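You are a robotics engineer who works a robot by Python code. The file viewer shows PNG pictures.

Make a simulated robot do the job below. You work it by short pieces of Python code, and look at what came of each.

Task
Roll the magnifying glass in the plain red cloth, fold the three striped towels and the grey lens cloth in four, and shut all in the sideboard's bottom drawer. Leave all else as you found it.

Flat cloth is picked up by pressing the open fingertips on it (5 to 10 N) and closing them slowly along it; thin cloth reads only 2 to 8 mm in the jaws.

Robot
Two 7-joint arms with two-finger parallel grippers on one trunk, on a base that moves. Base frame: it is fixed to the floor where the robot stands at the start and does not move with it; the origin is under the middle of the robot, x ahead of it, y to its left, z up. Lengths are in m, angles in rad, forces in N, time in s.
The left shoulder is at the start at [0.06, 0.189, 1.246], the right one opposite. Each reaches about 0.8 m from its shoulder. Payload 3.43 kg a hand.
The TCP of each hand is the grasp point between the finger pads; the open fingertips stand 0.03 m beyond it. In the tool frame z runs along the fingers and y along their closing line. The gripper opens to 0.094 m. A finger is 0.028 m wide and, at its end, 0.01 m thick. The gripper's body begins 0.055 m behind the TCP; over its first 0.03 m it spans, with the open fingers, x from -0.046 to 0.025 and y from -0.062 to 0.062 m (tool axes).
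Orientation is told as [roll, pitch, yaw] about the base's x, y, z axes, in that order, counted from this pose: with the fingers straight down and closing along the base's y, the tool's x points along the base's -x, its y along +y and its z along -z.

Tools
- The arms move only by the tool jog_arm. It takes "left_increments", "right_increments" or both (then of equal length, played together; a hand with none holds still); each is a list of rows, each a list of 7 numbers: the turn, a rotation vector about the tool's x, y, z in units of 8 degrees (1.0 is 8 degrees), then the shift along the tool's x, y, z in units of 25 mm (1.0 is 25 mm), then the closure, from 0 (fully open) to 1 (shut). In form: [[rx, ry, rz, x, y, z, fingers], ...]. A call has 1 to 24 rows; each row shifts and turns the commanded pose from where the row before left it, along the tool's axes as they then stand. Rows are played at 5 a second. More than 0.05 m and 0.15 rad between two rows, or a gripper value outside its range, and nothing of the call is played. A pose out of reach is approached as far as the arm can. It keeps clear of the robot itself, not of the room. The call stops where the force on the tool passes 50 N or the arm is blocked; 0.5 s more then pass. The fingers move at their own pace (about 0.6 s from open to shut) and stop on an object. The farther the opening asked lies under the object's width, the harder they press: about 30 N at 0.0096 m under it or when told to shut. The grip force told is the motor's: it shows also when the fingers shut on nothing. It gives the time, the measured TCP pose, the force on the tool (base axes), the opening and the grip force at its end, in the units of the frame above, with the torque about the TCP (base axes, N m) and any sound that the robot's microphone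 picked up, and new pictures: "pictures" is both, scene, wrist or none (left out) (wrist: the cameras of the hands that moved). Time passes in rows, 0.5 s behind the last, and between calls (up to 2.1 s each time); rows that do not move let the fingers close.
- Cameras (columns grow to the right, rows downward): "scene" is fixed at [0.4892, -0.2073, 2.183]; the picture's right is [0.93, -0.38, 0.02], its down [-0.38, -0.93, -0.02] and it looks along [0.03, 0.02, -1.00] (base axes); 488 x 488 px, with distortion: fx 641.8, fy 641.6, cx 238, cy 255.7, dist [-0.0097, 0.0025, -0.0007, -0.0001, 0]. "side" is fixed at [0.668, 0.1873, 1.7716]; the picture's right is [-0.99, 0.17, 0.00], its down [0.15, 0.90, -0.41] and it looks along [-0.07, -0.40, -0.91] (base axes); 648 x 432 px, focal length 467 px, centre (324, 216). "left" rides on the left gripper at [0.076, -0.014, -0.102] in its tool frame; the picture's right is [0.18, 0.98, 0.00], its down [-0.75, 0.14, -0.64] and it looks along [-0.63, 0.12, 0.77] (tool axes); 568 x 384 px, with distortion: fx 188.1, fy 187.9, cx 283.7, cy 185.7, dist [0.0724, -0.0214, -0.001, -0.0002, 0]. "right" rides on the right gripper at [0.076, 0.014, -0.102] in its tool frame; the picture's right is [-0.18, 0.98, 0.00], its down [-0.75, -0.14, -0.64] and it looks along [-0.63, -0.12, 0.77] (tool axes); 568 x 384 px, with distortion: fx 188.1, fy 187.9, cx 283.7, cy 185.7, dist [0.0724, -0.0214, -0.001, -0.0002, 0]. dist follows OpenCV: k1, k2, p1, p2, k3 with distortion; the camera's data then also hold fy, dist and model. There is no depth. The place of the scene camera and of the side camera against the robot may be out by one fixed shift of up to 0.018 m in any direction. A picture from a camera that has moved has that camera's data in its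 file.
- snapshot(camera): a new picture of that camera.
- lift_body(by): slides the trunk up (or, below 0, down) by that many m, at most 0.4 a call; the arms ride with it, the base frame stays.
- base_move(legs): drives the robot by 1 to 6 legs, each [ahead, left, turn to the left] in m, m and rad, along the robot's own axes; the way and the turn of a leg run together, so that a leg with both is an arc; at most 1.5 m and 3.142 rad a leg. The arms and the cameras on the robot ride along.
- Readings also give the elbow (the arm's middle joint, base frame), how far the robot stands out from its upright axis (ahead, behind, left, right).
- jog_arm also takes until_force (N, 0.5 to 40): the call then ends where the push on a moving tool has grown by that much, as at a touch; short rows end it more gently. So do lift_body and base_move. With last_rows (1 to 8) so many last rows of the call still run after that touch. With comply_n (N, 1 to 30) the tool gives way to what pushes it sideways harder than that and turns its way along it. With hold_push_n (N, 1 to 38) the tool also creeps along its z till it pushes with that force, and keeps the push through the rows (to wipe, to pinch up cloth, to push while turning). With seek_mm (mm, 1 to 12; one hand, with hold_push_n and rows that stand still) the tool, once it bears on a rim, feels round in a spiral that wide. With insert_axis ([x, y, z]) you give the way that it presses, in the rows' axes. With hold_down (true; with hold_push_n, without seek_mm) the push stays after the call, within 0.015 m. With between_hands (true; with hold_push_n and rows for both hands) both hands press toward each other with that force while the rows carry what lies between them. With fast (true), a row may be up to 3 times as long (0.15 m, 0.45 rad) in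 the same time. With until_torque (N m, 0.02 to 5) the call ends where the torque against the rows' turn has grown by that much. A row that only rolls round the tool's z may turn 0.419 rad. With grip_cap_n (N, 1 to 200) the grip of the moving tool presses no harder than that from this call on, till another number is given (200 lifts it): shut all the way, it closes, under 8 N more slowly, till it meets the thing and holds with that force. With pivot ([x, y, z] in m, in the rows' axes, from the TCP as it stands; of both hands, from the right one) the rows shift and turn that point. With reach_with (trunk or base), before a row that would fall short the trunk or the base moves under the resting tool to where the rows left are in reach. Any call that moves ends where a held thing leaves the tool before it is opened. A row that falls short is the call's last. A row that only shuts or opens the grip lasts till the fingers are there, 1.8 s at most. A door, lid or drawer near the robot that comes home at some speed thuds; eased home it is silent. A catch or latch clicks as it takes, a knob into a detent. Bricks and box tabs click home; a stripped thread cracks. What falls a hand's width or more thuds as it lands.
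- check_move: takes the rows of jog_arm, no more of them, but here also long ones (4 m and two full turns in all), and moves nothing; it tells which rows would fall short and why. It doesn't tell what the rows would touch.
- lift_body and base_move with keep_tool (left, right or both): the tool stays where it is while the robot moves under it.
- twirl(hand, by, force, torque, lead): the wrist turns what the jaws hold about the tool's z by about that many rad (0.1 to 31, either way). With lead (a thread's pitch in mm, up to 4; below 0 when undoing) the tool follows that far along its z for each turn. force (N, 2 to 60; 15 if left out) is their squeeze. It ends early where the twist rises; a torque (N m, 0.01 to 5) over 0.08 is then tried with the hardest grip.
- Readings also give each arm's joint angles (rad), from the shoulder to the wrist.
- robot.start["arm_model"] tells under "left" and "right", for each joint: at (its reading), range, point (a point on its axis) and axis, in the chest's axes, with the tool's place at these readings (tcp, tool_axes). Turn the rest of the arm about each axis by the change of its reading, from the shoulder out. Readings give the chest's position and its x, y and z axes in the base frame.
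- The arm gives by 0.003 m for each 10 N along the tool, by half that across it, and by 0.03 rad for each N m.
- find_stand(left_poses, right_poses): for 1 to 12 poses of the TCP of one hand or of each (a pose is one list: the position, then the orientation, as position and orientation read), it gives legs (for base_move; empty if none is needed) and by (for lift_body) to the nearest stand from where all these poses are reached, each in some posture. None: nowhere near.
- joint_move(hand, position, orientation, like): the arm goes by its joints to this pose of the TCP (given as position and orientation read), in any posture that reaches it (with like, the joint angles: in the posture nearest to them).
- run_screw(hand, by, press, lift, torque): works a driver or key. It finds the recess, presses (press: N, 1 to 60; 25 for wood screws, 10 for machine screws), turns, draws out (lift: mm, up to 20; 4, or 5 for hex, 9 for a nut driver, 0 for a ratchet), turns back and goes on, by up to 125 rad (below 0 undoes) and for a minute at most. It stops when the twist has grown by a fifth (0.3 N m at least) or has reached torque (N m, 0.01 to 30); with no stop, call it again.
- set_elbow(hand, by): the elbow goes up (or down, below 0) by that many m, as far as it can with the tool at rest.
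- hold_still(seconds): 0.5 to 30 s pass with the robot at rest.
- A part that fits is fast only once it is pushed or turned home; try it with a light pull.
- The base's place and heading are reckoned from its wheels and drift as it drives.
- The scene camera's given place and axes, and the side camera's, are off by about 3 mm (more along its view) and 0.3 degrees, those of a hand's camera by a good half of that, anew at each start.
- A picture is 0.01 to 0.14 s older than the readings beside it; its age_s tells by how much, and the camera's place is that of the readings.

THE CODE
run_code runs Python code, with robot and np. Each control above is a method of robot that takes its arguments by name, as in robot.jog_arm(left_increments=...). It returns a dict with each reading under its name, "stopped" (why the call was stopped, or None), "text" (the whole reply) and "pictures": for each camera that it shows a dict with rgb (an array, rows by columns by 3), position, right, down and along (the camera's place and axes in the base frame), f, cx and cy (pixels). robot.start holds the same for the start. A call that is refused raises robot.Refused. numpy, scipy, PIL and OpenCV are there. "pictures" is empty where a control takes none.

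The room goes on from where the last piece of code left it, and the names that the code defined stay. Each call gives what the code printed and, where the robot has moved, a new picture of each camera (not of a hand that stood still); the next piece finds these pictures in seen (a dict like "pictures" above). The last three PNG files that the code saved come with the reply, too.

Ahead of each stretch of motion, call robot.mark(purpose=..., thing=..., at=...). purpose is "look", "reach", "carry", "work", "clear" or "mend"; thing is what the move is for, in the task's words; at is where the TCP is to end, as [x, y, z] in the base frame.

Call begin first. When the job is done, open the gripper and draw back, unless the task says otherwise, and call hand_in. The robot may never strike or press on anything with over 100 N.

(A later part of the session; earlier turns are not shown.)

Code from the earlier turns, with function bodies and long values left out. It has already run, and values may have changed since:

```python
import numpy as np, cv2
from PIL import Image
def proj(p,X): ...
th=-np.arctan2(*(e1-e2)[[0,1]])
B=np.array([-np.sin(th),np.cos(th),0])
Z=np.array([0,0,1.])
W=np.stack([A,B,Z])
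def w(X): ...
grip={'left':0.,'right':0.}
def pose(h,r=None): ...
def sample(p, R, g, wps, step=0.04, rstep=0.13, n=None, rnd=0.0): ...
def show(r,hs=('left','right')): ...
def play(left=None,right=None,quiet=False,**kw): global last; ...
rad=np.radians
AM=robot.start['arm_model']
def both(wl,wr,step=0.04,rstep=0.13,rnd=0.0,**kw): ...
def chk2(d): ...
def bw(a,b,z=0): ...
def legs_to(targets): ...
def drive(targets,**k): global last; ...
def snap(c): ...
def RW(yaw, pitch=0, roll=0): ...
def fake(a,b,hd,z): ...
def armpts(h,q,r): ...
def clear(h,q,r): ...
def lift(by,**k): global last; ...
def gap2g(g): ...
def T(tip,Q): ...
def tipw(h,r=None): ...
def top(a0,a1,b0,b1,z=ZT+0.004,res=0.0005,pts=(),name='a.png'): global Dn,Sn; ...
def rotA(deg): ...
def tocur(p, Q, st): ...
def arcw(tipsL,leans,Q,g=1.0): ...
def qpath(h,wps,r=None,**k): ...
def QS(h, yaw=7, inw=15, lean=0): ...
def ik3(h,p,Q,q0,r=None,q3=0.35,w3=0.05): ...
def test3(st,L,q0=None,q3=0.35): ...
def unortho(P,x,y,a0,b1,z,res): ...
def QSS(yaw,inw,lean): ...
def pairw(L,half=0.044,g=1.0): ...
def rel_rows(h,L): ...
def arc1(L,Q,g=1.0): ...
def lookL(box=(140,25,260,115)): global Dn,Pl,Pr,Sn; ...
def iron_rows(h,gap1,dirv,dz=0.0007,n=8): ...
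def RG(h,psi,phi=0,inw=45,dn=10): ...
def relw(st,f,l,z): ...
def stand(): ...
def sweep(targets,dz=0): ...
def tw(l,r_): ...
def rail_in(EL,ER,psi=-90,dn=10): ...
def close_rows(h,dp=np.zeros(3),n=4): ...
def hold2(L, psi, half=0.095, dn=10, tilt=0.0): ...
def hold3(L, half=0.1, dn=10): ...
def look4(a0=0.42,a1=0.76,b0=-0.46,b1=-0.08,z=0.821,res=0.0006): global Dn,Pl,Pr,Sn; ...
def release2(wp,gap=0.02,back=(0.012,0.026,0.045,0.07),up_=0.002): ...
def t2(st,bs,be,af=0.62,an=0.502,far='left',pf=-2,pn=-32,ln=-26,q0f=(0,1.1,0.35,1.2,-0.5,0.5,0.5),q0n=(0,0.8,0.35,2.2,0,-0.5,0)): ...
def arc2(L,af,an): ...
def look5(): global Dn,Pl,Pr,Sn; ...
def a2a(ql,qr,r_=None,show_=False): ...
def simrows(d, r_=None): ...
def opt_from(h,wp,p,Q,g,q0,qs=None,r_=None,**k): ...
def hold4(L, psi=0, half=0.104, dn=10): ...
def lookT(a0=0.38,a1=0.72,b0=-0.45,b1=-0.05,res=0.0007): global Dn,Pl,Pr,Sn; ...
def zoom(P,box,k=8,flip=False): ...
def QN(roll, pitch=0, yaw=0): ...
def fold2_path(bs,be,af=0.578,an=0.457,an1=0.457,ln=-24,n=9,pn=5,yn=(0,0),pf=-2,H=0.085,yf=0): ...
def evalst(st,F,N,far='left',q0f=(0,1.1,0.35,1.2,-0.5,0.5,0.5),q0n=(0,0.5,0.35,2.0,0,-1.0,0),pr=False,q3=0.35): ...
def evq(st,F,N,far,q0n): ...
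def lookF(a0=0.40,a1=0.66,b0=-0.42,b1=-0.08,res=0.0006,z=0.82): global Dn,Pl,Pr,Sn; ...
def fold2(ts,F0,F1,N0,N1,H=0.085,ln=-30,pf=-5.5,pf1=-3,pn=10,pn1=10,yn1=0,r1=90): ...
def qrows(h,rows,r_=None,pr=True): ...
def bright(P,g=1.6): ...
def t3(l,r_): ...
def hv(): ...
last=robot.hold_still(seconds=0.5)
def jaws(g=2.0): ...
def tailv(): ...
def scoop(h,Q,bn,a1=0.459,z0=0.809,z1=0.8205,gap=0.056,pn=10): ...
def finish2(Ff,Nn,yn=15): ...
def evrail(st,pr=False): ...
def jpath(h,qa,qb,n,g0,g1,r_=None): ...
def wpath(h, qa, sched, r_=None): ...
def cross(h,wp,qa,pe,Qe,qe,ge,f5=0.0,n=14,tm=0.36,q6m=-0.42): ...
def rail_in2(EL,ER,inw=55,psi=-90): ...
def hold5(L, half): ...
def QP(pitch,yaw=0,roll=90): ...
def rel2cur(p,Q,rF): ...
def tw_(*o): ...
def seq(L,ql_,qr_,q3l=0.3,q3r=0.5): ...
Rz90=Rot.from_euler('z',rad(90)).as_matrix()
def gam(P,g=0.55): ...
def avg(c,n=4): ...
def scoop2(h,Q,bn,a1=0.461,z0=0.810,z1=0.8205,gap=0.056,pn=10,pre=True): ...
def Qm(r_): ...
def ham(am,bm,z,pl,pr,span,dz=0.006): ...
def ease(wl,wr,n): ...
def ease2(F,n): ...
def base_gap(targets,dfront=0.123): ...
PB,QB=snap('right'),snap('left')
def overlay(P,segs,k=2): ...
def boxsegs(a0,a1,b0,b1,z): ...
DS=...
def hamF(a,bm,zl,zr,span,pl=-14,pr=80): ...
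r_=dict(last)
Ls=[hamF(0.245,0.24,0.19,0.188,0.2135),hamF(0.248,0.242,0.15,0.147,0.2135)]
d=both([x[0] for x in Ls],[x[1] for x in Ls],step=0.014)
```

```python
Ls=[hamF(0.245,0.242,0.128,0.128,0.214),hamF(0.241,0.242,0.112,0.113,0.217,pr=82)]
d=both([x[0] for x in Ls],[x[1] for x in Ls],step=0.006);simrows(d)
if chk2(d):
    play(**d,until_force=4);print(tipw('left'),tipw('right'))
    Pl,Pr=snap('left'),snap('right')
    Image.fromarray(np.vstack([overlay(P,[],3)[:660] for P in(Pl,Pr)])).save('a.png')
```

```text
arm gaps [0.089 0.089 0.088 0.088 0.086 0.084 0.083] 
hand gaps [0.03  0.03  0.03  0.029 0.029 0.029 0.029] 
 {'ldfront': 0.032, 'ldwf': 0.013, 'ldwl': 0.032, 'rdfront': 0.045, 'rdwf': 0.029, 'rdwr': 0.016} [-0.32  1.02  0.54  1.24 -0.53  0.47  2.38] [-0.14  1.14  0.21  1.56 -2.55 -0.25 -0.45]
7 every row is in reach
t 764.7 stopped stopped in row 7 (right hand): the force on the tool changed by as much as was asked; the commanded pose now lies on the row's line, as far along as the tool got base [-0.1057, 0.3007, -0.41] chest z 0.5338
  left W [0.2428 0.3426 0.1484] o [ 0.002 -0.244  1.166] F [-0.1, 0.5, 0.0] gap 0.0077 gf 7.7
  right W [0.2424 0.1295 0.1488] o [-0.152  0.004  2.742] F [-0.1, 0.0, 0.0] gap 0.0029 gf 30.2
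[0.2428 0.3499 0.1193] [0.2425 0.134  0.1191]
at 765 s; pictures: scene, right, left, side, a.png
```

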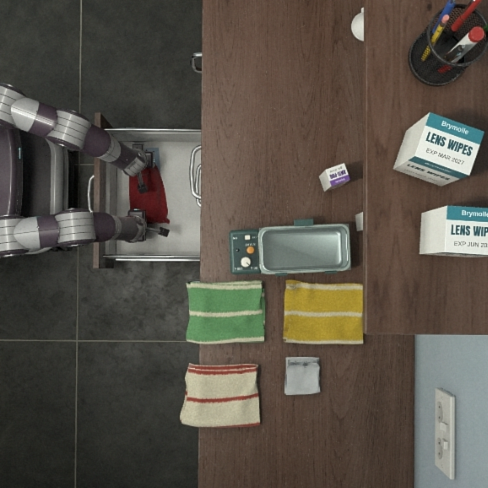

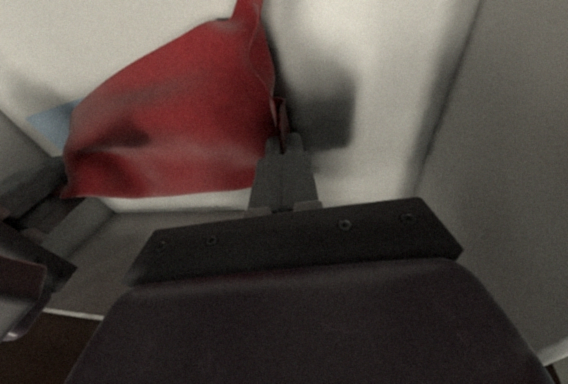

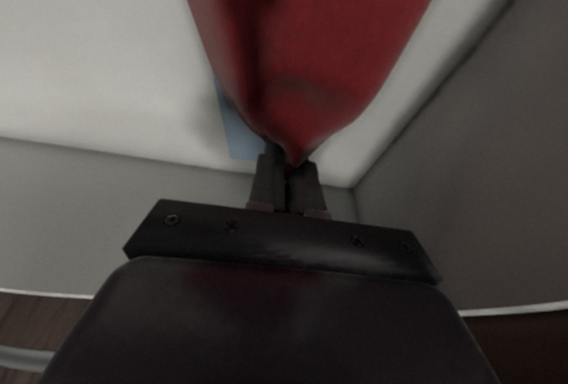

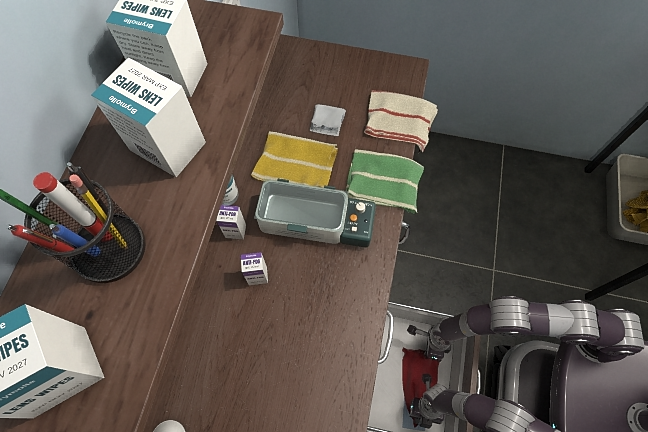

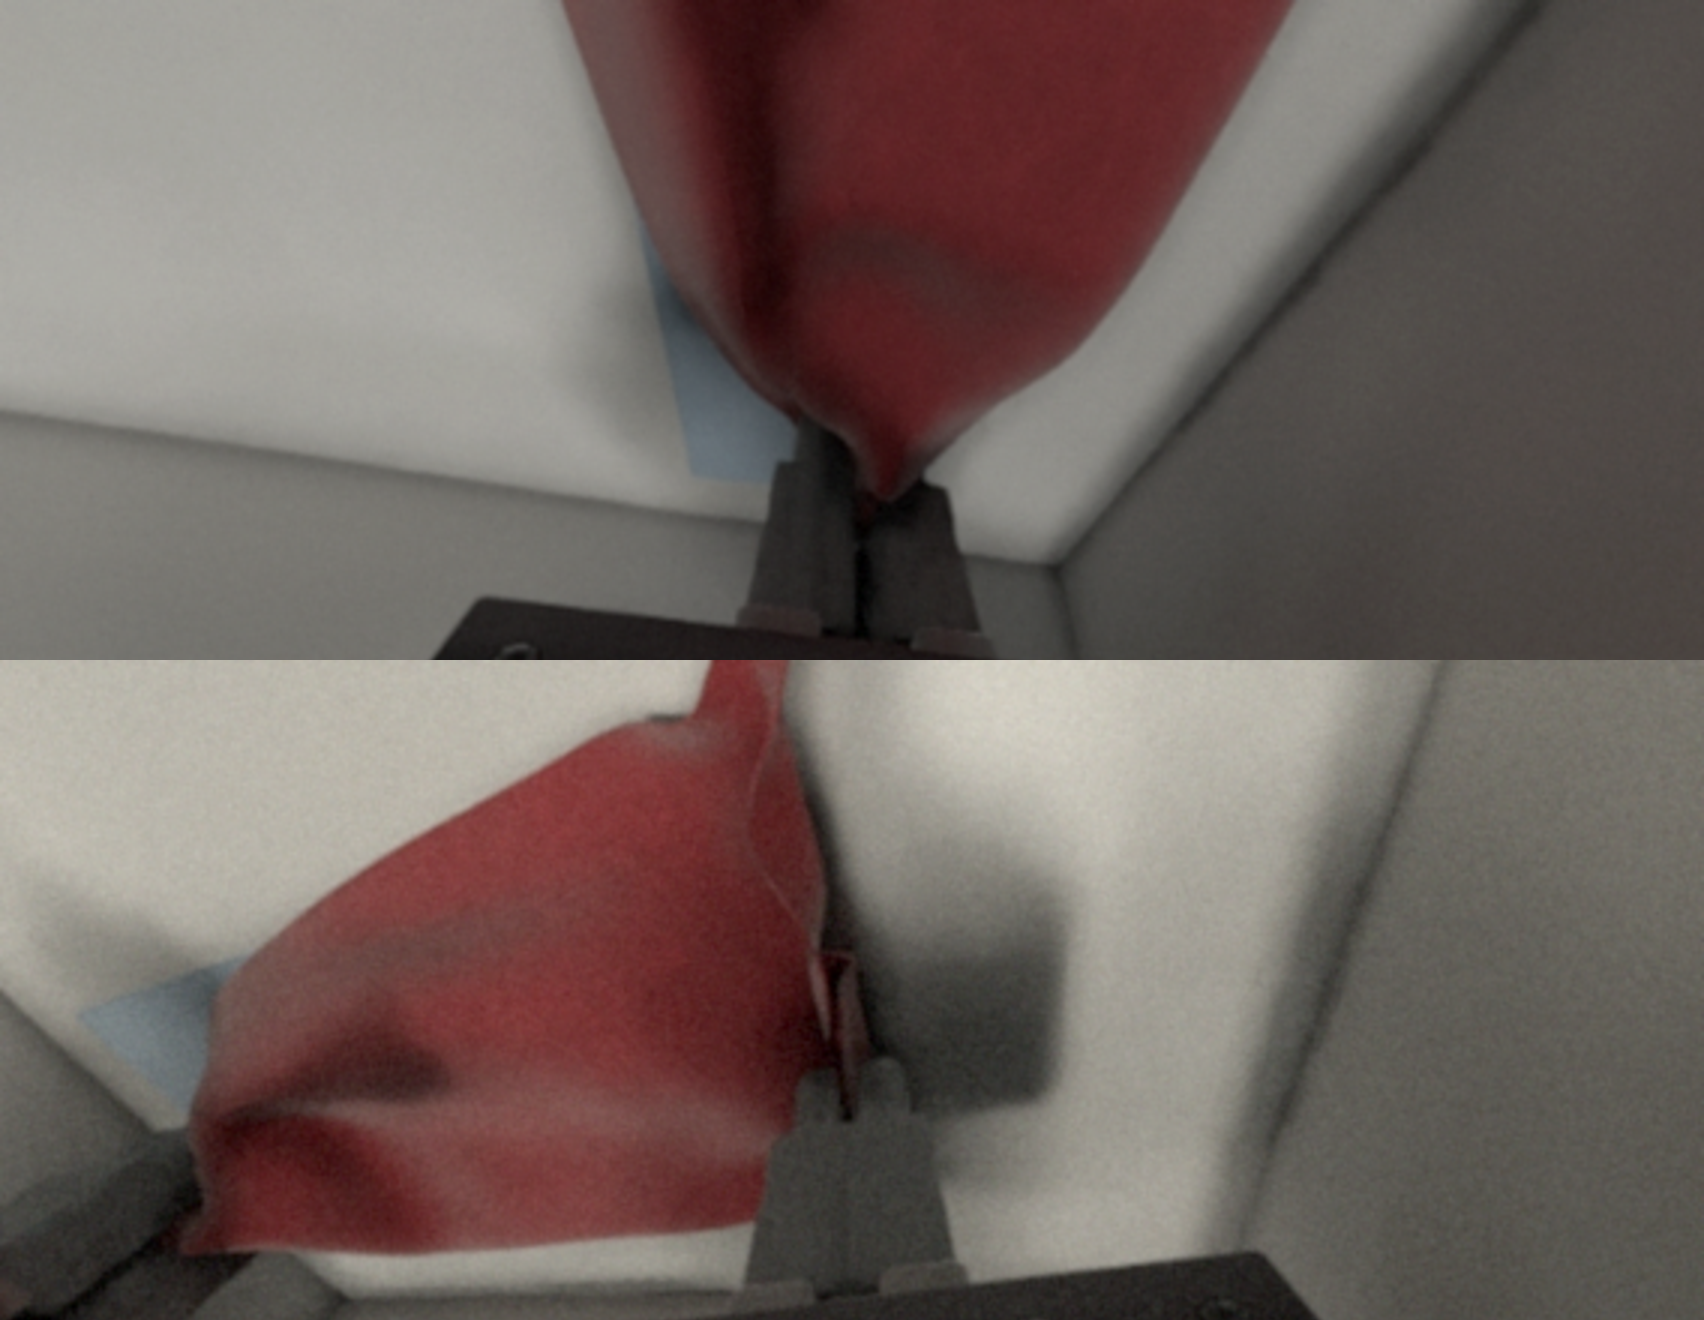

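```python
pl_,Ql=pose('left');pr_,Qr=pose('right')
robot.mark(purpose='clear',thing='red roll with the magnifying glass',at=[float(x) for x in pl_+Z*0.06])
Ll=[(pl_+B*b_+Z*z_,Ql,gap2g(g_)) for b_,z_,g_ in((0,0,0.02),(0.001,0.001,0.035),(0.004,0.004,0.045),(0.007,0.014,0.045),(0.009,0.032,0.045),(0.009,0.055,0.045))]
Lr=[(pr_+B*b_+Z*z_,Qr,gap2g(g_)) for b_,z_,g_ in((-0.003,0.001,0.012),(-0.006,0.002,0.018),(-0.008,0.005,0.018),(-0.009,0.015,0.018),(-0.009,0.033,0.018),(-0.009,0.055,0.018))]
d=dict(left=rel_rows('left',Ll),right=rel_rows('right',Lr));simrows(d)
if chk2(d):
    play(**d);Pl,Pr=snap('left'),snap('right')
    Image.fromarray(np.vstack([overlay(P,[],3)[:660] for P in(Pl,Pr)])).save('a.png')
```

```text
arm gaps [0.088 0.092 0.097 0.101 0.103 0.103] 
hand gaps [0.032 0.036 0.041 0.045 0.047 0.047] 
 {'ldfront': 0.034, 'ldwf': 0.015, 'ldwl': 0.023, 'rdfront': 0.048, 'rdwf': 0.03, 'rdwr': 0.009} [-0.29  0.83  0.53  1.38 -0.48  0.52  2.3 ] [-0.11  0.97  0.18  1.7  -2.62 -0.31 -0.4 ]
6 every row is in reach
t 766.3 stopped None base [-0.1057, 0.3007, -0.41] chest z 0.5338
  left W [0.242  0.3507 0.2029] o [-0.005 -0.244  1.168] F [-0.5, 0.7, 0.1] gap 0.0446 gf 0.1
  right W [0.2418 0.1209 0.2036] o [-0.146  0.003  2.738] F [-0.2, 0.2, -0.5] gap 0.018 gf 0.1
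at 766 s; pictures: scene, right, left, side, a.png
```

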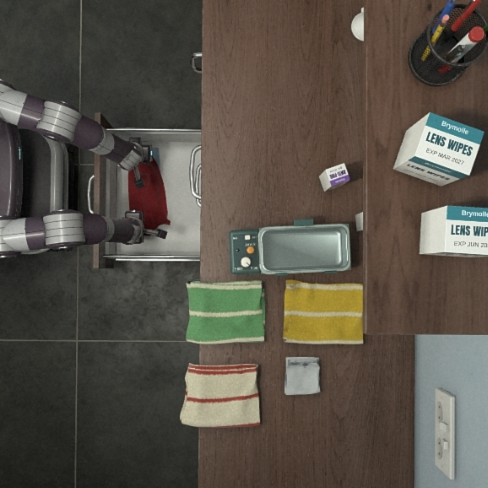

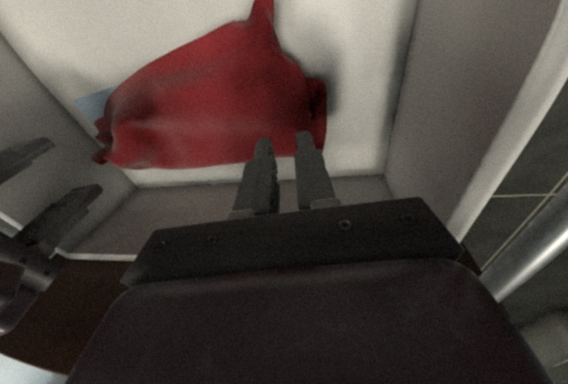

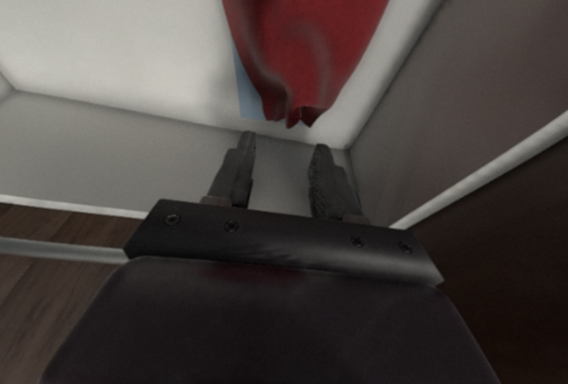

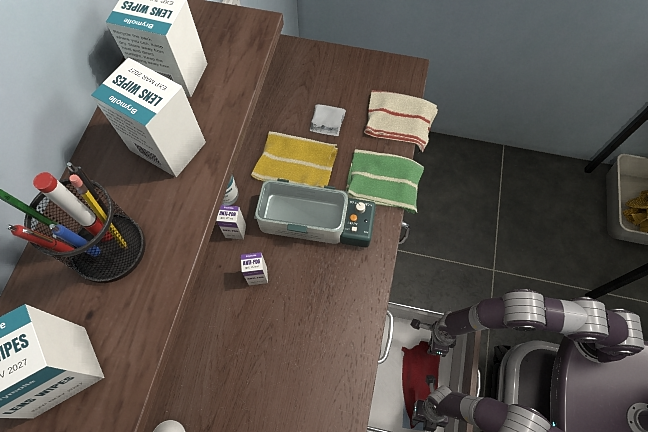

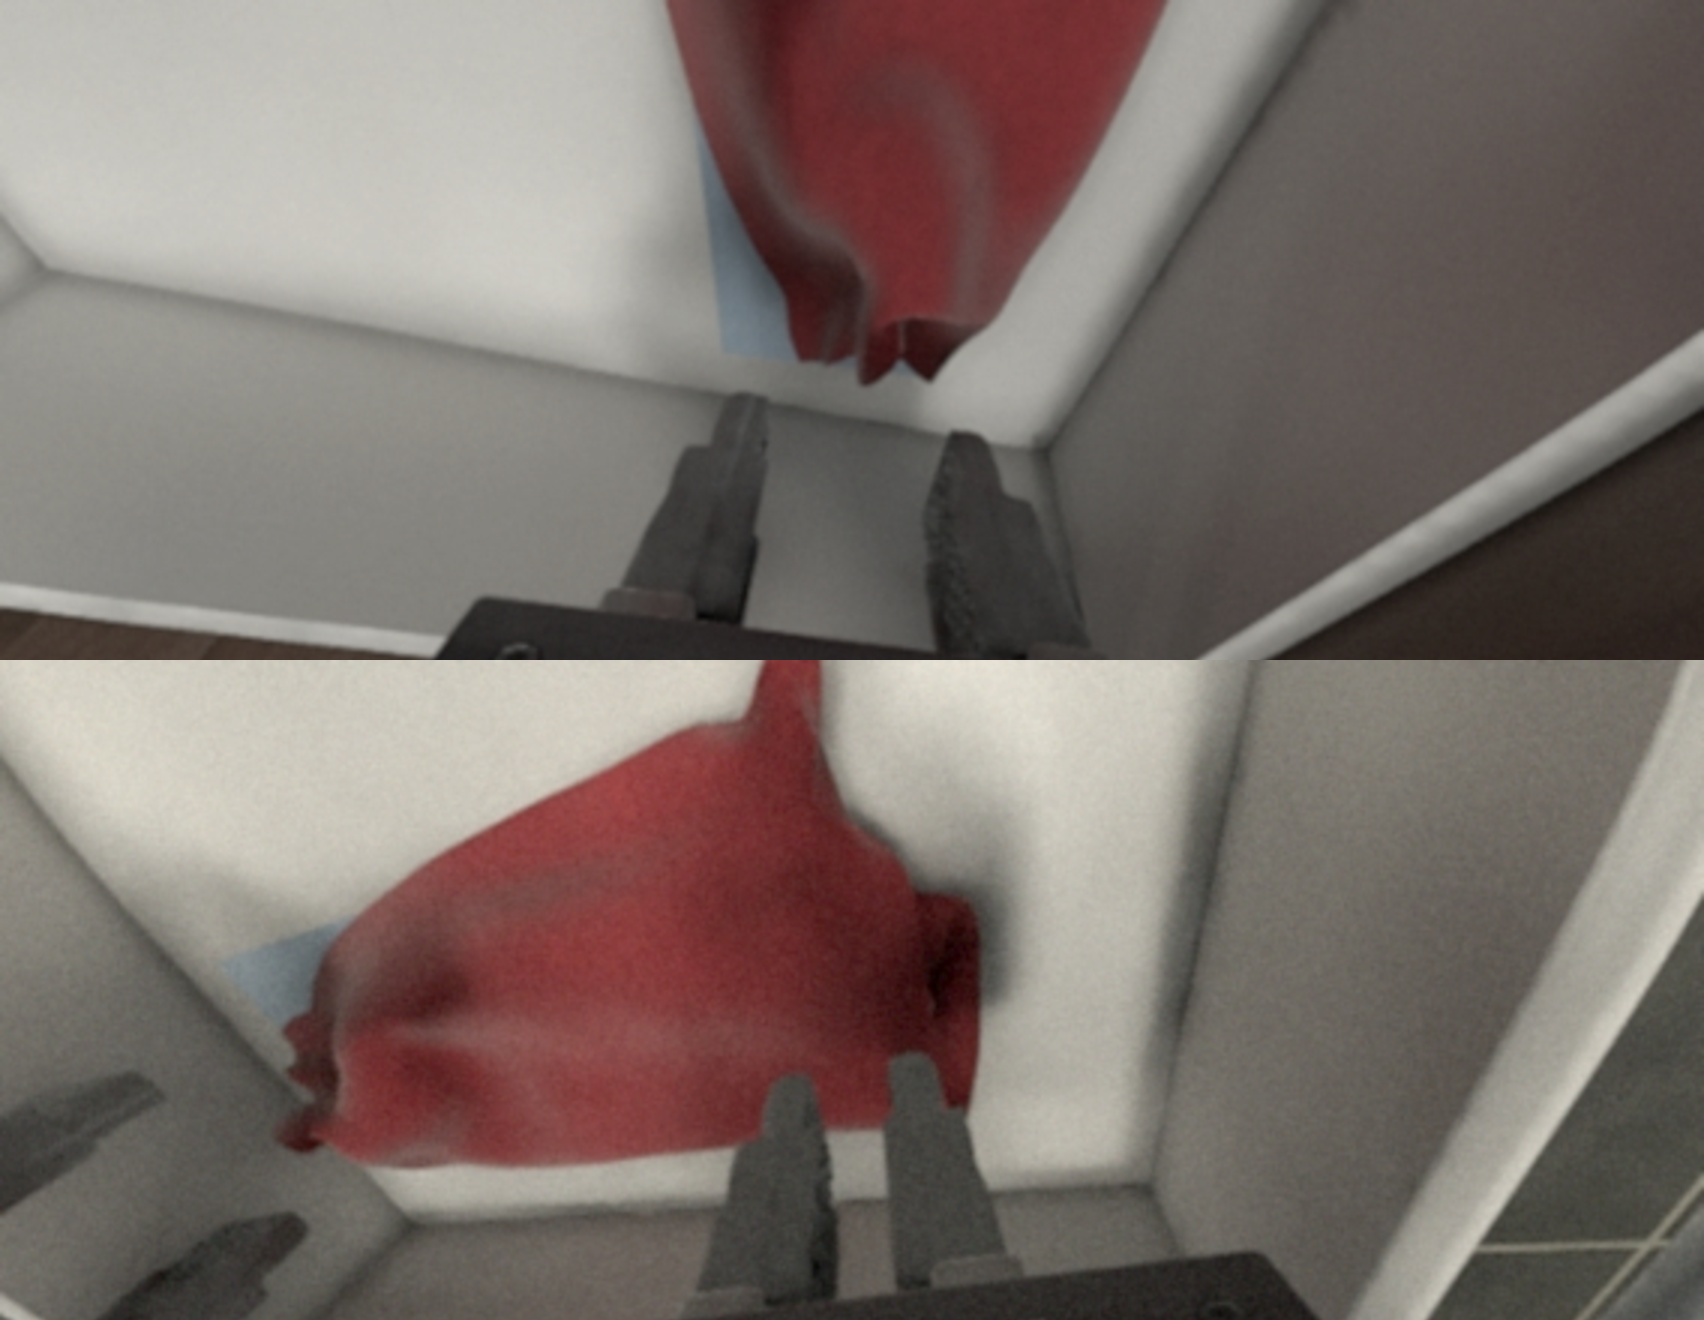

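```python
import inspect, linecache
top(0.35,0.90,-0.50,0.12,res=0.0007,name='a.png')
S0=snap('scene');D0=snap('side')
Image.fromarray(np.hstack([np.array(Image.fromarray(S0['rgb']).resize((864,864),Image.BICUBIC)),np.array(Image.fromarray(D0['rgb']).resize((1296,864),Image.BICUBIC))])).save('b.png')
Pl=snap('left');Pr=snap('right')
Image.fromarray(np.hstack([gam(Pl,0.8)['rgb'],gam(Pr,0.8)['rgb']])).resize((1988,672),Image.BICUBIC).save('c.png')
show(last);print(stand(),last['left_joint angles'],last['right_joint angles'])
print(AM['left']['range'],AM['right']['range'])
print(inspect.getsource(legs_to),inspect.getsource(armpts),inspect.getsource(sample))
```

```text
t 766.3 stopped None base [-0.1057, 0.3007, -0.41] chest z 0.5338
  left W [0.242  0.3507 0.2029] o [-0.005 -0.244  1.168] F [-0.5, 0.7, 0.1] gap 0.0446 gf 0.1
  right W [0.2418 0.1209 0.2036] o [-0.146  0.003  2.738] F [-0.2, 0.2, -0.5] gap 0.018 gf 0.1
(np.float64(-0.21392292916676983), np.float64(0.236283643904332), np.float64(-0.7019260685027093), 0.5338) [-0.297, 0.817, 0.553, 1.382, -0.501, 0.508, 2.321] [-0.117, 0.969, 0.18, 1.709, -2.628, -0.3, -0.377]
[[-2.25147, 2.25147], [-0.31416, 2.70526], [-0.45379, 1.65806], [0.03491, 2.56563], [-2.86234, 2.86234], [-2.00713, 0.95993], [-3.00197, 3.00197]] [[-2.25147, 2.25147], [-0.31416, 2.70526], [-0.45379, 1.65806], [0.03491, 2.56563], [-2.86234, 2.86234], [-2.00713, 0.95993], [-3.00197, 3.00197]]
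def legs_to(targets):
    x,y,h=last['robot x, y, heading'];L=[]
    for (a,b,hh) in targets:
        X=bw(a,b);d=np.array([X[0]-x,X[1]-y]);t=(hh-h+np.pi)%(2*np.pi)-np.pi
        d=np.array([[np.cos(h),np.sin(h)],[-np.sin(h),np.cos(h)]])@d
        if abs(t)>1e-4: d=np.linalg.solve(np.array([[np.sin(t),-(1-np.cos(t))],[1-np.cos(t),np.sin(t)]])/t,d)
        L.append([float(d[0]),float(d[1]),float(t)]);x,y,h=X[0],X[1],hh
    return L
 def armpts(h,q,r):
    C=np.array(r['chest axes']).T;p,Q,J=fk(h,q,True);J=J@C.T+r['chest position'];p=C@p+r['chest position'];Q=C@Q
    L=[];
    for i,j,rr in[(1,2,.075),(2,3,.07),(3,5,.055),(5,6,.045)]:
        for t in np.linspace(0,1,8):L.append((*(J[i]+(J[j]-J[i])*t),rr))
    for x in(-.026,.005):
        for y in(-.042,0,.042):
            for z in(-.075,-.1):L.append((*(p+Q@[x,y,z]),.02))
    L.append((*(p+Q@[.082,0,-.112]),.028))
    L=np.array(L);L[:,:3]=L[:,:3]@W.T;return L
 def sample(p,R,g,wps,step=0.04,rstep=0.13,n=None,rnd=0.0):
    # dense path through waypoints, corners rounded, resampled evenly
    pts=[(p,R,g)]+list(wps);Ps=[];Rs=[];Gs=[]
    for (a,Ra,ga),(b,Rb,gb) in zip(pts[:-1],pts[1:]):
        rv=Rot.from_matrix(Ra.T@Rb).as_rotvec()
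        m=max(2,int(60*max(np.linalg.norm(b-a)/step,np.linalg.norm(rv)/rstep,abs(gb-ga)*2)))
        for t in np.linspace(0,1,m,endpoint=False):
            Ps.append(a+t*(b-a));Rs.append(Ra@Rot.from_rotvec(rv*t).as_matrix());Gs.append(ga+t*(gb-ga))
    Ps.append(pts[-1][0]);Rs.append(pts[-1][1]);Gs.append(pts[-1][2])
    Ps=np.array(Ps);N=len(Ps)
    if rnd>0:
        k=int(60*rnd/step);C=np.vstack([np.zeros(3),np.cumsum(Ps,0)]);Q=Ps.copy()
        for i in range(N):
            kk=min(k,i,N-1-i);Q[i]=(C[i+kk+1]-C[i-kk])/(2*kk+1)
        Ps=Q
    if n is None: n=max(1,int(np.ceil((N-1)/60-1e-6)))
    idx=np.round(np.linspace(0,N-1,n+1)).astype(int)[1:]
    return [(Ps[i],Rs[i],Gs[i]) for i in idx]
at 766 s; pictures: a.png, c.png
```

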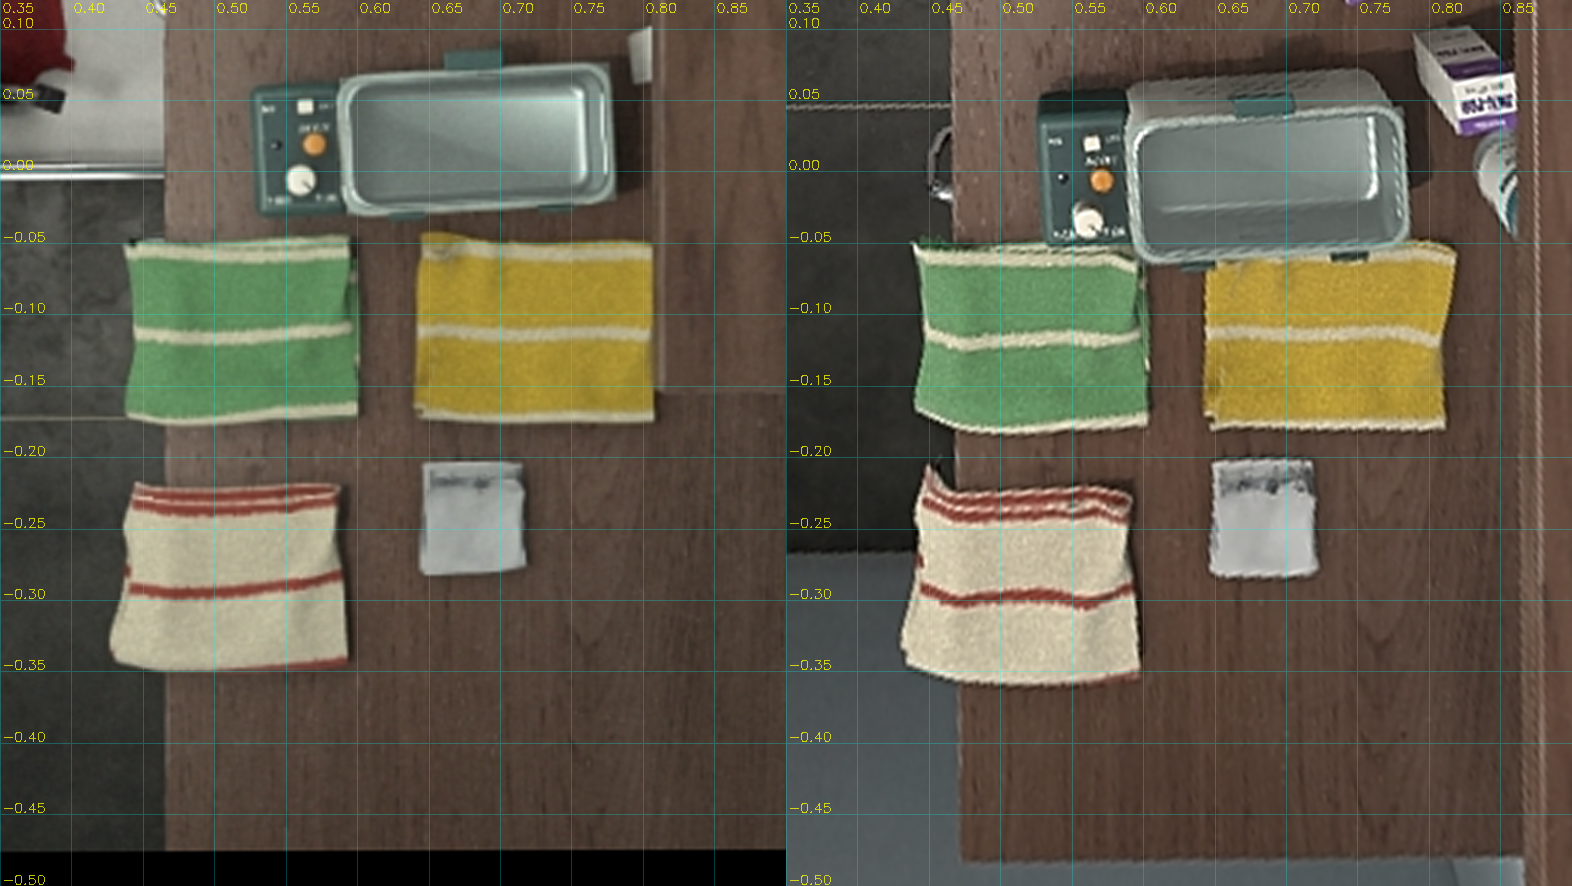

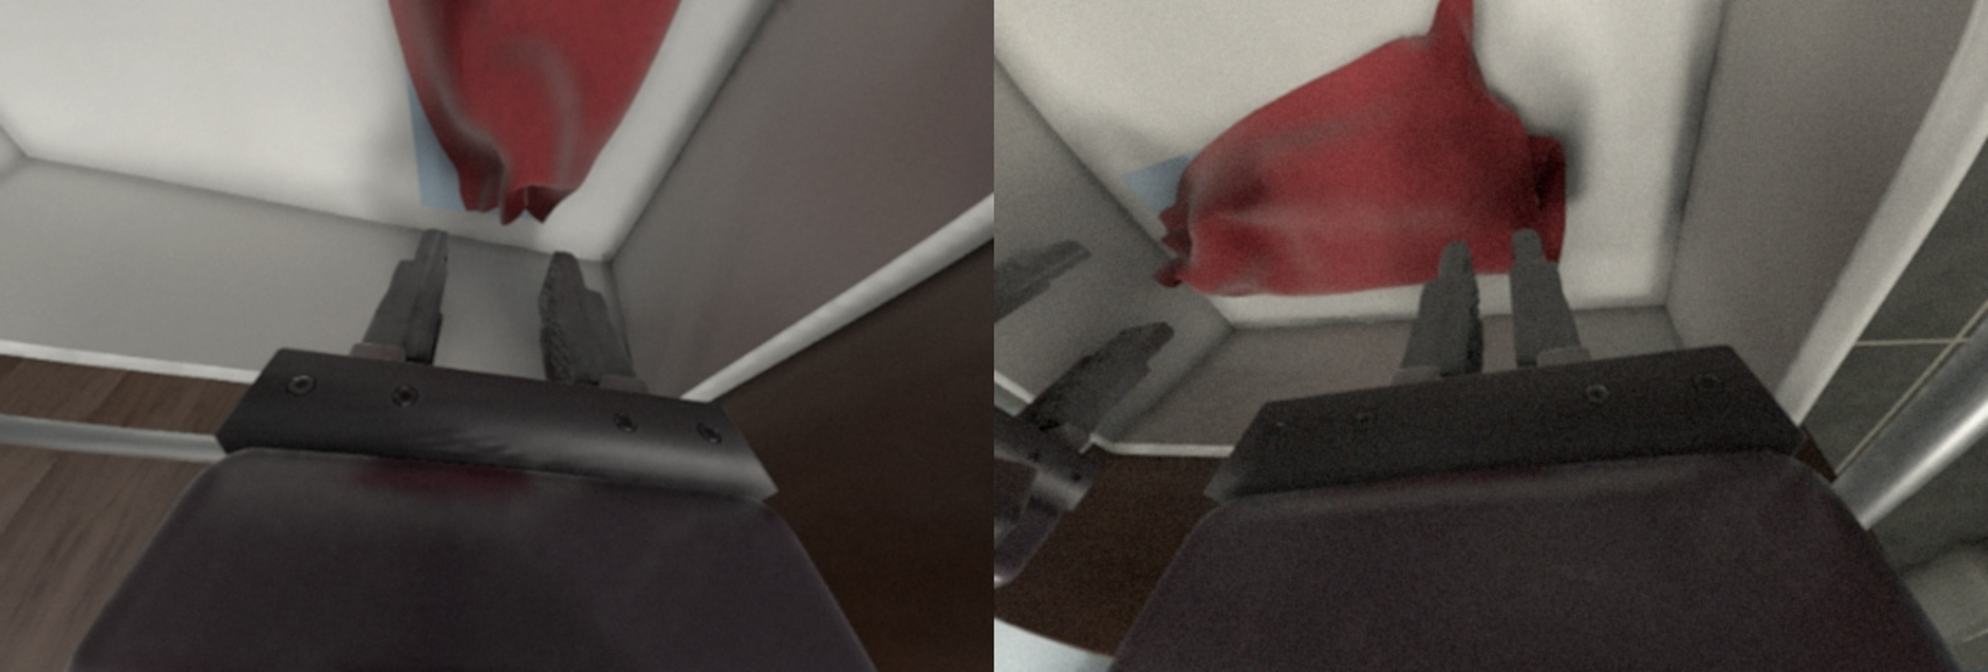

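View b.png

```text
The path b.png is not an absolute path, it should start with `/`. Maybe you meant /b.png?
```

```python
Image.fromarray(np.hstack([np.array(Image.fromarray(S0['rgb']).resize((732,732),Image.BICUBIC)),np.array(Image.fromarray(D0['rgb']).resize((1098,732),Image.BICUBIC))])).save('a.png')
ks=sorted([k for k in linecache.cache if k.startswith('code')],key=lambda k:int(k[4:]) if k[4:].isdigit() else 0)
print(ks[-5:])
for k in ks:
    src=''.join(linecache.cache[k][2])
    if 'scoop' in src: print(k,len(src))
```

```text
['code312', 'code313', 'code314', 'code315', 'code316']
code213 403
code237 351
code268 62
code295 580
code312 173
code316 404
at 766 s; pictures: a.png
```

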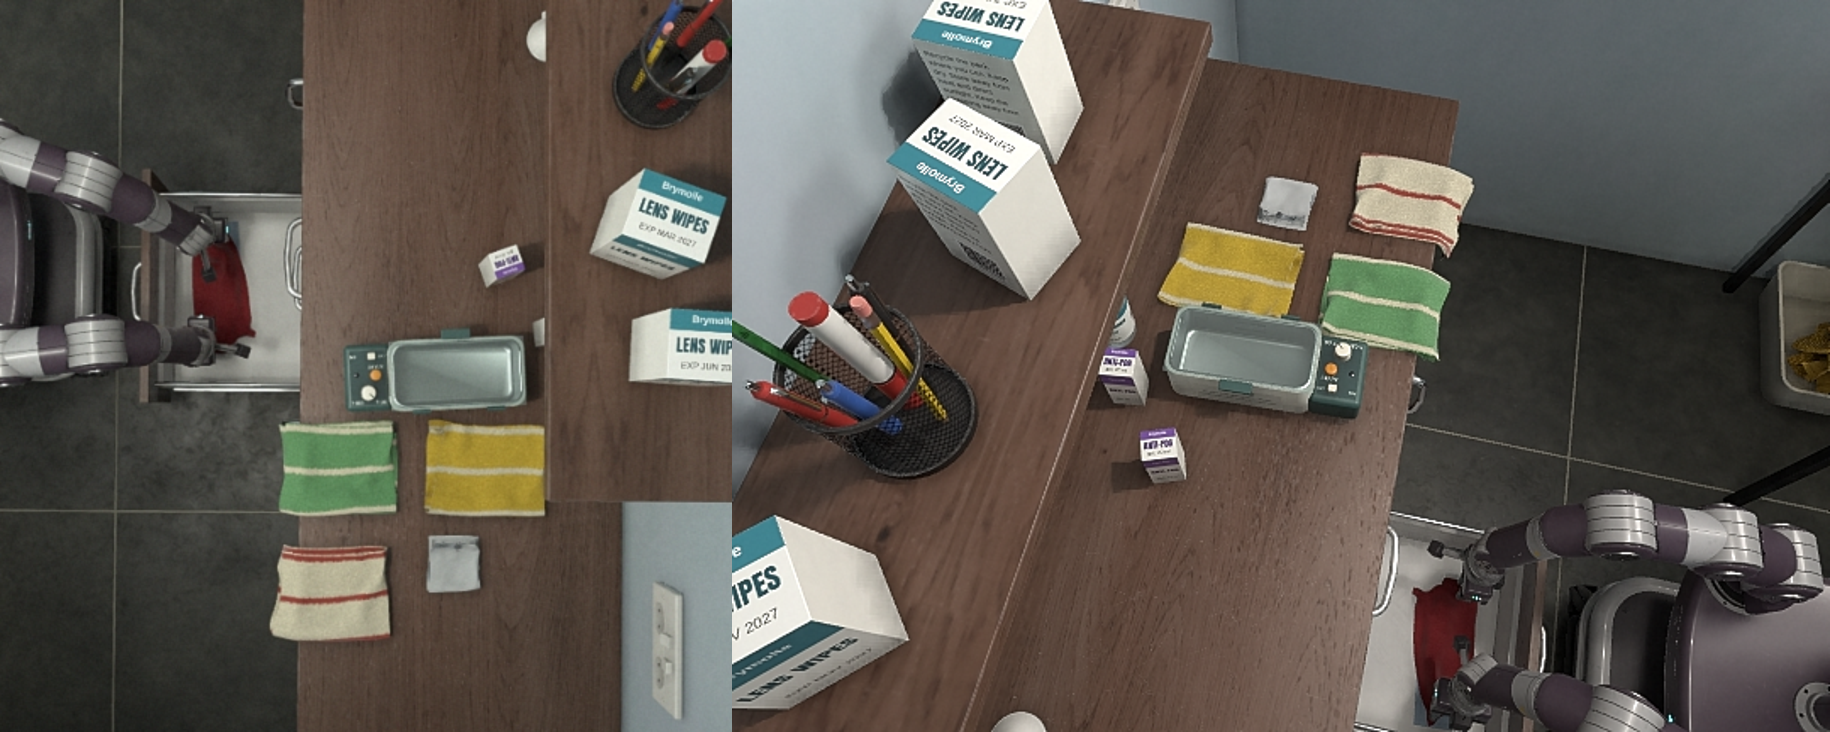

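```python
def QL(p,yaw=0): return QP(p,yaw,-90)
def QR(p,yaw=0): return QP(p,yaw,90)
print(W@QL(10),W@QR(10))
print(w(np.array(last['chest position'])), last['text'][:1800])
qL0=np.array(last['left_joint angles']);qR0=np.array(last['right_joint angles'])
def sols(h,tip,Q,st,q3=0.35,n=12,seed=0):
    r_=fake(*st);lo,hi=np.array(AM[h]['range']).T;rng=np.random.default_rng(seed);out=[]
    for i in range(n):
        q0=np.array([0,0.8,q3,1.4,rng.uniform(-2.7,2.7),rng.uniform(-1.2,0.8),rng.uniform(-2.8,2.8)])
        q,e1,e2=ik3(h,T(tip,Q),Q,q0,r_,q3)
        if e1<0.002 and e2<0.02 and not any(np.abs(q-o).max()<0.3 for o in out): out.append(q)
    return out
for st in [(-0.2,0.08,-10,1.0),(-0.23,0.10,-20,1.0),(-0.26,0.2,-28,1.0)]:
    print(st)
    for h,tip,Q in(('left',(0.465,-0.092,0.815),QL(10)),('right',(0.465,-0.268,0.815),QR(10))):
        for q in sols(h,tip,Q,st): print('  ',h,q.round(2))
st=(-0.214,0.2175,0,0.55)
for h,b,QQ in(('left',0.29,QL),('right',0.145,QR)):
    for tip,p in(((0.475,b,0.26),38),((0.335,b,0.115),66)):
        for q in sols(h,tip,QQ(p),st): print('  ',h,p,q.round(2),{k:v for k,v in clear(h,q,fake(*st)).items() if v<0.04})
```

```text
[[-0.      0.1736  0.9848]
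 [ 1.      0.     -0.    ]
 [-0.      0.9848 -0.1736]] [[ 0.     -0.1736  0.9848]
 [-1.      0.     -0.    ]
 [-0.     -0.9848 -0.1736]]
[-0.2141  0.2358  0.5338] time: 766.3
left_position: [0.359, 0.2296, 0.2029]
left_orientation: [-0.005, -0.244, 1.168]
left_force: [-0.5, 0.7, 0.1]
left_wrist_torque: [-0.07, -0.08, 0.0]
left_finger_gap: 0.0446
left_gripper_force: 0.1
left_joint angles: [-0.297, 0.817, 0.553, 1.382, -0.501, 0.508, 2.321]
left_elbow: [0.2349, 0.2721, 0.6401]
right_position: [0.2698, 0.0178, 0.2036]
right_orientation: [-0.146, 0.003, 2.738]
right_force: [-0.2, 0.2, -0.5]
right_wrist_torque: [-0.02, -0.03, 0.0]
right_finger_gap: 0.018
right_gripper_force: 0.1
right_joint angles: [-0.117, 0.969, 0.18, 1.709, -2.628, -0.3, -0.377]
right_elbow: [0.152, 0.0218, 0.658]
left joints allow a turn about the tool's z of: [5.411, -0.698]
right joints allow a turn about the tool's z of: [3.316, -2.793]
trunk travel left (down, up): [-0.106, 0.884]
robot x, y, heading: [-0.1057, 0.3007, -0.41]
stands out: [0.56, 0.25, 0.27, 0.26]
chest position: [-0.1061, 0.3003, 0.5338]
chest axes: [[0.9197, -0.3926, -0.0022], [0.3926, 0.9197, 0.0002], [0.002, -0.0011, 1.0]]
stops so far: 2, the hardest at 72 N
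(-0.2, 0.08, -10, 1.0)
   left [-0.62  1.11  0.35  1.06  0.99 -1.   -2.09]
   left [-0.62  0.97  0.73  0.72 -2.09  0.94  0.94]
   right [ 0.18  1.    0.35  1.38 -0.42 -1.01 -1.4 ]
   right [0.18 0.84 0.69 1.12 2.7  0.94 1.78]
(-0.23, 0.1, -20, 1.0)
   left [-0.45  1.11  0.35  1.05  1.   -0.99 -2.1 ]
   left [-0.45  0.98  0.71  0.72 -2.09  0.94  0.94]
   right [-0.    1.15  0.35  0.96 -0.5  -0.77 -1.26]
   right [-0.    1.15  0.35  0.96  2.64  0.77  1.89]
(-0.26, 0.2, -28, 1.0)
   left [-0.4   1.42  0.34  0.33  1.37 -0.89 -2.61]
   left [-0.4   1.42  0.34  0.34 -1.78  0.89  0.53]
   left 38 [-0.26  1.04  0.35  1.24  0.5  -0.43 -1.87] {'sb': 0.023, 'h2': 0.039}
   left 38 [-0.26  1.04  0.35  1.24 -2.64  0.43  1.27] {'sb': 0.023, 'h2': 0.039}
   left 66 [-0.29  1.19  0.35  1.34  0.72 -0.18 -2.02] {'dfront': 0.039, 'dwl': 0.002}
   left 66 [-0.29  1.19  0.35  1.34 -2.42  0.18  1.13] {'dfront': 0.039, 'dwl': 0.002}
   left 66 [-0.29  0.93  1.01  0.76  1.99 -0.13  2.98] {'dfront': 0.033, 'dwl': 0.002}
   right 38 [-0.25  1.04  0.35  1.25  0.49 -0.43 -1.86] {'sb': 0.023, 'h2': 0.039}
   right 38 [-0.25  1.04  0.35  1.25 -2.65  0.43  1.28] {'sb': 0.023, 'h2': 0.039}
   right 66 [-0.28  1.19  0.35  1.34  0.7  -0.18 -2.  ] {'dfront': 0.039, 'dwr': 0.0}
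   right 66 [-0.28  1.19  0.35  1.34 -2.45  0.18  1.15] {'dfront': 0.039, 'dwr': -0.0}
   right 66 [-0.28  0.92  1.01  0.76  1.99 -0.12  2.98] {'dfront': 0.033, 'dwr': 0.0}
at 766 s; pictures: none, as the robot has not moved
```

```python
def bgap(a,b,hd,dfront=0.123):
    pts=[(x,y) for x in np.linspace(dfront,0.47,30) for y in(-0.008,0.446)]+[(dfront,y) for y in np.linspace(-0.008,0.446,40)]+[(dfront-0.048,y) for y in np.linspace(0.15,0.29,8)]
    tab=[(-0.337+da,-0.246+db) for da in(-0.02,0.02) for db in(-0.02,0.02)]
    P=np.array(pts+tab);h=rad(hd);D=(P-[a,b])@np.array([[np.cos(h),-np.sin(h)],[np.sin(h),np.cos(h)]]);q=np.abs(D)-[0.22,0.205]
    dd=np.linalg.norm(np.maximum(q,0),axis=1)+np.minimum(q.max(1),0)-0.03
    return round(dd[:-4].min(),3),round(dd[-4:].min(),3)
print(np.array(AM['left']['point'] if 'point' in AM['left'] else 0))
for st in [(-0.205,0.05,0,0.9),(-0.205,0.05,0,0.8),(-0.23,0.07,-10,0.9),(-0.23,0.07,-10,0.8),(-0.24,0.09,-15,0.85),(-0.19,0.085,10,0.85)]:
    r_=fake(*st);print(st,bgap(*st[:3]))
    for yaw in(0,-8):
        ql,e1,e2=ik3('left',T((0.465,-0.095,0.815),QL(10,yaw)),QL(10,yaw),np.array([-0.6,1.2,0.35,1.0,-2.0,0.8,0.9]),r_,0.35)
        qr,e3,e4=ik3('right',T((0.465,-0.268,0.815),QR(10)),QR(10),np.array([0.2,1.2,0.35,1.3,-0.4,-0.8,-1.4]),r_,0.35)
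        D=a2a(ql,qr,r_);print('  ',yaw,ql.round(2),round(e1,3),qr.round(2),round(e3,3),D.min().round(3),{k:v for k,v in clear('right',qr,r_).items() if v<0.08})
```

```text
[[ 0.0583  0.1899 -0.0997]
 [ 0.0582  0.19    0.0003]
 [ 0.1437  0.1452  0.1264]
 [ 0.2801  0.0736  0.1781]
 [ 0.3406  0.0418  0.1147]
 [ 0.4103  0.0051 -0.0515]
 [ 0.41    0.0053 -0.1215]]
(-0.205, 0.05, 0, 0.9) (np.float64(0.03), np.float64(0.041))
   0 [-0.72  0.9   0.35  1.07 -2.1   0.85  0.88] 0.0 [ 0.33  0.66  0.35  1.67 -0.4  -0.96 -1.39] 0.0 0.06 {}
   -8 [-0.67  0.85  0.35  1.2  -2.37  0.79  1.1 ] 0.0 [ 0.33  0.66  0.35  1.67 -0.4  -0.96 -1.39] 0.0 0.093 {}
(-0.205, 0.05, 0, 0.8) (np.float64(0.03), np.float64(0.041))
   0 [-0.72  0.71  0.35  1.07 -1.93  0.77  0.63] 0.0 [ 0.33  0.41  0.35  1.66 -0.5  -0.73 -1.25] 0.0 0.058 {}
   -8 [-0.67  0.65  0.35  1.2  -2.19  0.66  0.86] 0.0 [ 0.33  0.41  0.35  1.66 -0.5  -0.73 -1.25] 0.0 0.09 {}
(-0.23, 0.07, -10, 0.9) (np.float64(0.023), np.float64(0.072))
   0 [-0.57  0.9   0.35  1.08 -2.08  0.87  0.87] 0.0 [ 0.14  0.78  0.35  1.36 -0.45 -0.79 -1.3 ] 0.0 0.059 {}
   -8 [-0.51  0.84  0.35  1.21 -2.35  0.8   1.09] 0.0 [ 0.14  0.78  0.35  1.36 -0.45 -0.79 -1.3 ] 0.0 0.091 {}
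(-0.23, 0.07, -10, 0.8) (np.float64(0.023), np.float64(0.072))
   0 [-0.57  0.71  0.35  1.07 -1.91  0.78  0.62] 0.0 [ 0.14  0.57  0.35  1.36 -0.58 -0.6  -1.13] 0.0 0.057 {'tab': 0.055}
   -8 [-0.51  0.64  0.35  1.2  -2.17  0.67  0.85] 0.0 [ 0.14  0.57  0.35  1.36 -0.58 -0.6  -1.13] 0.0 0.09 {'tab': 0.055}
(-0.24, 0.09, -15, 0.85) (np.float64(0.019), np.float64(0.09))
   0 [-0.5   0.81  0.35  1.06 -1.98  0.84  0.73] 0.0 [ 0.07  0.76  0.35  1.18 -0.59 -0.62 -1.13] 0.0 0.057 {'tab': 0.071}
   -8 [-0.45  0.75  0.35  1.2  -2.24  0.75  0.96] 0.0 [ 0.07  0.76  0.35  1.18 -0.59 -0.62 -1.13] 0.0 0.089 {'tab': 0.071}
(-0.19, 0.085, 10, 0.85) (np.float64(0.022), np.float64(0.042))
   0 [-0.93  0.96  0.35  0.73 -1.82  0.77  0.5 ] 0.0 [ 0.67  0.48  0.35  1.79 -0.61 -0.95 -1.28] 0.0 0.056 {}
   -8 [-0.88  0.88  0.35  0.92 -2.1   0.66  0.77] 0.0 [ 0.67  0.48  0.35  1.79 -0.61 -0.95 -1.28] 0.0 0.089 {}
at 766 s; pictures: none, as the robot has not moved
```

```python
def chkrel(st,Ls):
    rF=fake(*st);d={}
    for h,L in Ls.items():
        d[h+'_increments']=rel_rows(h,[(*rel2cur(p,Q,rF),g) for p,Q,g in L])
    print(robot.check_move(**d)['text'])
st1=(-0.218,0.065,-3,0.865);r1=fake(*st1);print(bgap(*st1[:3]))
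QLs,QRs=QL(10,-3),QR(10)
ql1=ik3('left',T((0.385,-0.095,0.83),QLs),QLs,np.array([-0.6,1.2,0.35,1.0,-2.0,0.8,0.9]),r1,0.35)[0]
qr1=ik3('right',T((0.375,-0.268,0.83),QRs),QRs,np.array([0.2,1.2,0.35,1.3,-0.4,-0.8,-1.4]),r1,0.35)[0]
print(ql1.round(2),qr1.round(2))
Ll=jpath('left',qL0,ql1,16,grip['left'],gap2g(0.06),r1)+[(T((0.466,-0.095,0.812),QLs),QLs,0.4),(T((0.44,-0.095,0.92),QL(30)),QL(30),1)]
Lr=jpath('right',qR0,qr1,16,grip['right'],gap2g(0.06),r1)+[(T((0.466,-0.268,0.812),QRs),QRs,0.4),(T((0.44,-0.268,0.92),QR(30)),QR(30),1)]
for (p,Q,g),(p2,Q2,g2) in zip(Ll,Lr): print(w(p+0.03*Q[:,2]).round(3),w(Q[:,2]).round(2),w(p2+0.03*Q2[:,2]).round(3),w(Q2[:,2]).round(2))
for t in np.linspace(0,1,9):
    a_,b_=qL0+(ql1-qL0)*t,qR0+(qr1-qR0)*t
    print(a2a(a_,b_,r1).min().round(3),{k:v for k,v in clear('left',a_,r1).items() if v<0.08},{k:v for k,v in clear('right',b_,r1).items() if v<0.08})
chkrel(st1,dict(left=Ll,right=Lr))
```

```text
(np.float64(0.033), np.float64(0.061))
[-0.78  0.64  0.35  1.43 -2.1   0.94  0.96] [ 0.37  0.42  0.35  1.94 -0.5  -1.01 -1.36]
[0.254 0.163 0.518] [ 0.07  0.28 -0.96] [ 0.229 -0.064  0.519] [ 0.01  0.2  -0.98]
[0.265 0.159 0.531] [ 0.12  0.32 -0.94] [ 0.23  -0.062  0.531] [ 0.02  0.27 -0.96]
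[0.277 0.154 0.544] [ 0.19  0.35 -0.92] [ 0.234 -0.059  0.545] [ 0.04  0.33 -0.94]
[0.29  0.147 0.558] [ 0.25  0.38 -0.89] [ 0.241 -0.056  0.561] [ 0.09  0.39 -0.92]
[0.304 0.138 0.574] [ 0.33  0.4  -0.86] [ 0.25  -0.055  0.577] [ 0.14  0.45 -0.88]
[0.318 0.127 0.591] [ 0.4   0.4  -0.82] [ 0.263 -0.055  0.595] [ 0.21  0.49 -0.84]
[0.332 0.114 0.61 ] [ 0.48  0.4  -0.78] [ 0.277 -0.059  0.615] [ 0.3   0.53 -0.8 ]
[0.346 0.099 0.63 ] [ 0.56  0.39 -0.73] [ 0.294 -0.065  0.636] [ 0.39  0.55 -0.74]
[0.358 0.082 0.651] [ 0.64  0.37 -0.68] [ 0.311 -0.076  0.658] [ 0.48  0.55 -0.68]
[0.369 0.062 0.673] [ 0.71  0.33 -0.62] [ 0.328 -0.091  0.681] [ 0.58  0.53 -0.62]
[0.379 0.04  0.697] [ 0.78  0.29 -0.55] [ 0.344 -0.111  0.705] [ 0.68  0.48 -0.55]
[0.386 0.016 0.722] [ 0.84  0.24 -0.48] [ 0.358 -0.135  0.73 ] [ 0.77  0.42 -0.48]
[ 0.39  -0.01   0.748] [ 0.89  0.18 -0.41] [ 0.369 -0.163  0.755] [ 0.85  0.34 -0.4 ]
[ 0.392 -0.037  0.775] [ 0.94  0.11 -0.33] [ 0.376 -0.195  0.78 ] [ 0.91  0.24 -0.33]
[ 0.39  -0.066  0.802] [ 0.97  0.03 -0.25] [ 0.378 -0.23   0.805] [ 0.96  0.13 -0.25]
[ 0.385 -0.095  0.83 ] [ 0.98 -0.05 -0.17] [ 0.375 -0.268  0.83 ] [ 0.98  0.   -0.17]
[ 0.466 -0.095  0.812] [ 0.98 -0.05 -0.17] [ 0.466 -0.268  0.812] [ 0.98  0.   -0.17]
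[ 0.44  -0.095  0.92 ] [ 0.87 -0.   -0.5 ] [ 0.44  -0.268  0.92 ] [ 0.87 -0.   -0.5 ]
0.045 {} {}
0.042 {} {}
0.057 {} {}
0.048 {} {}
0.041 {} {}
0.049 {} {}
0.059 {} {}
0.071 {} {}
0.072 {} {}
every row is in reach
at 766 s; pictures: scene, side
```

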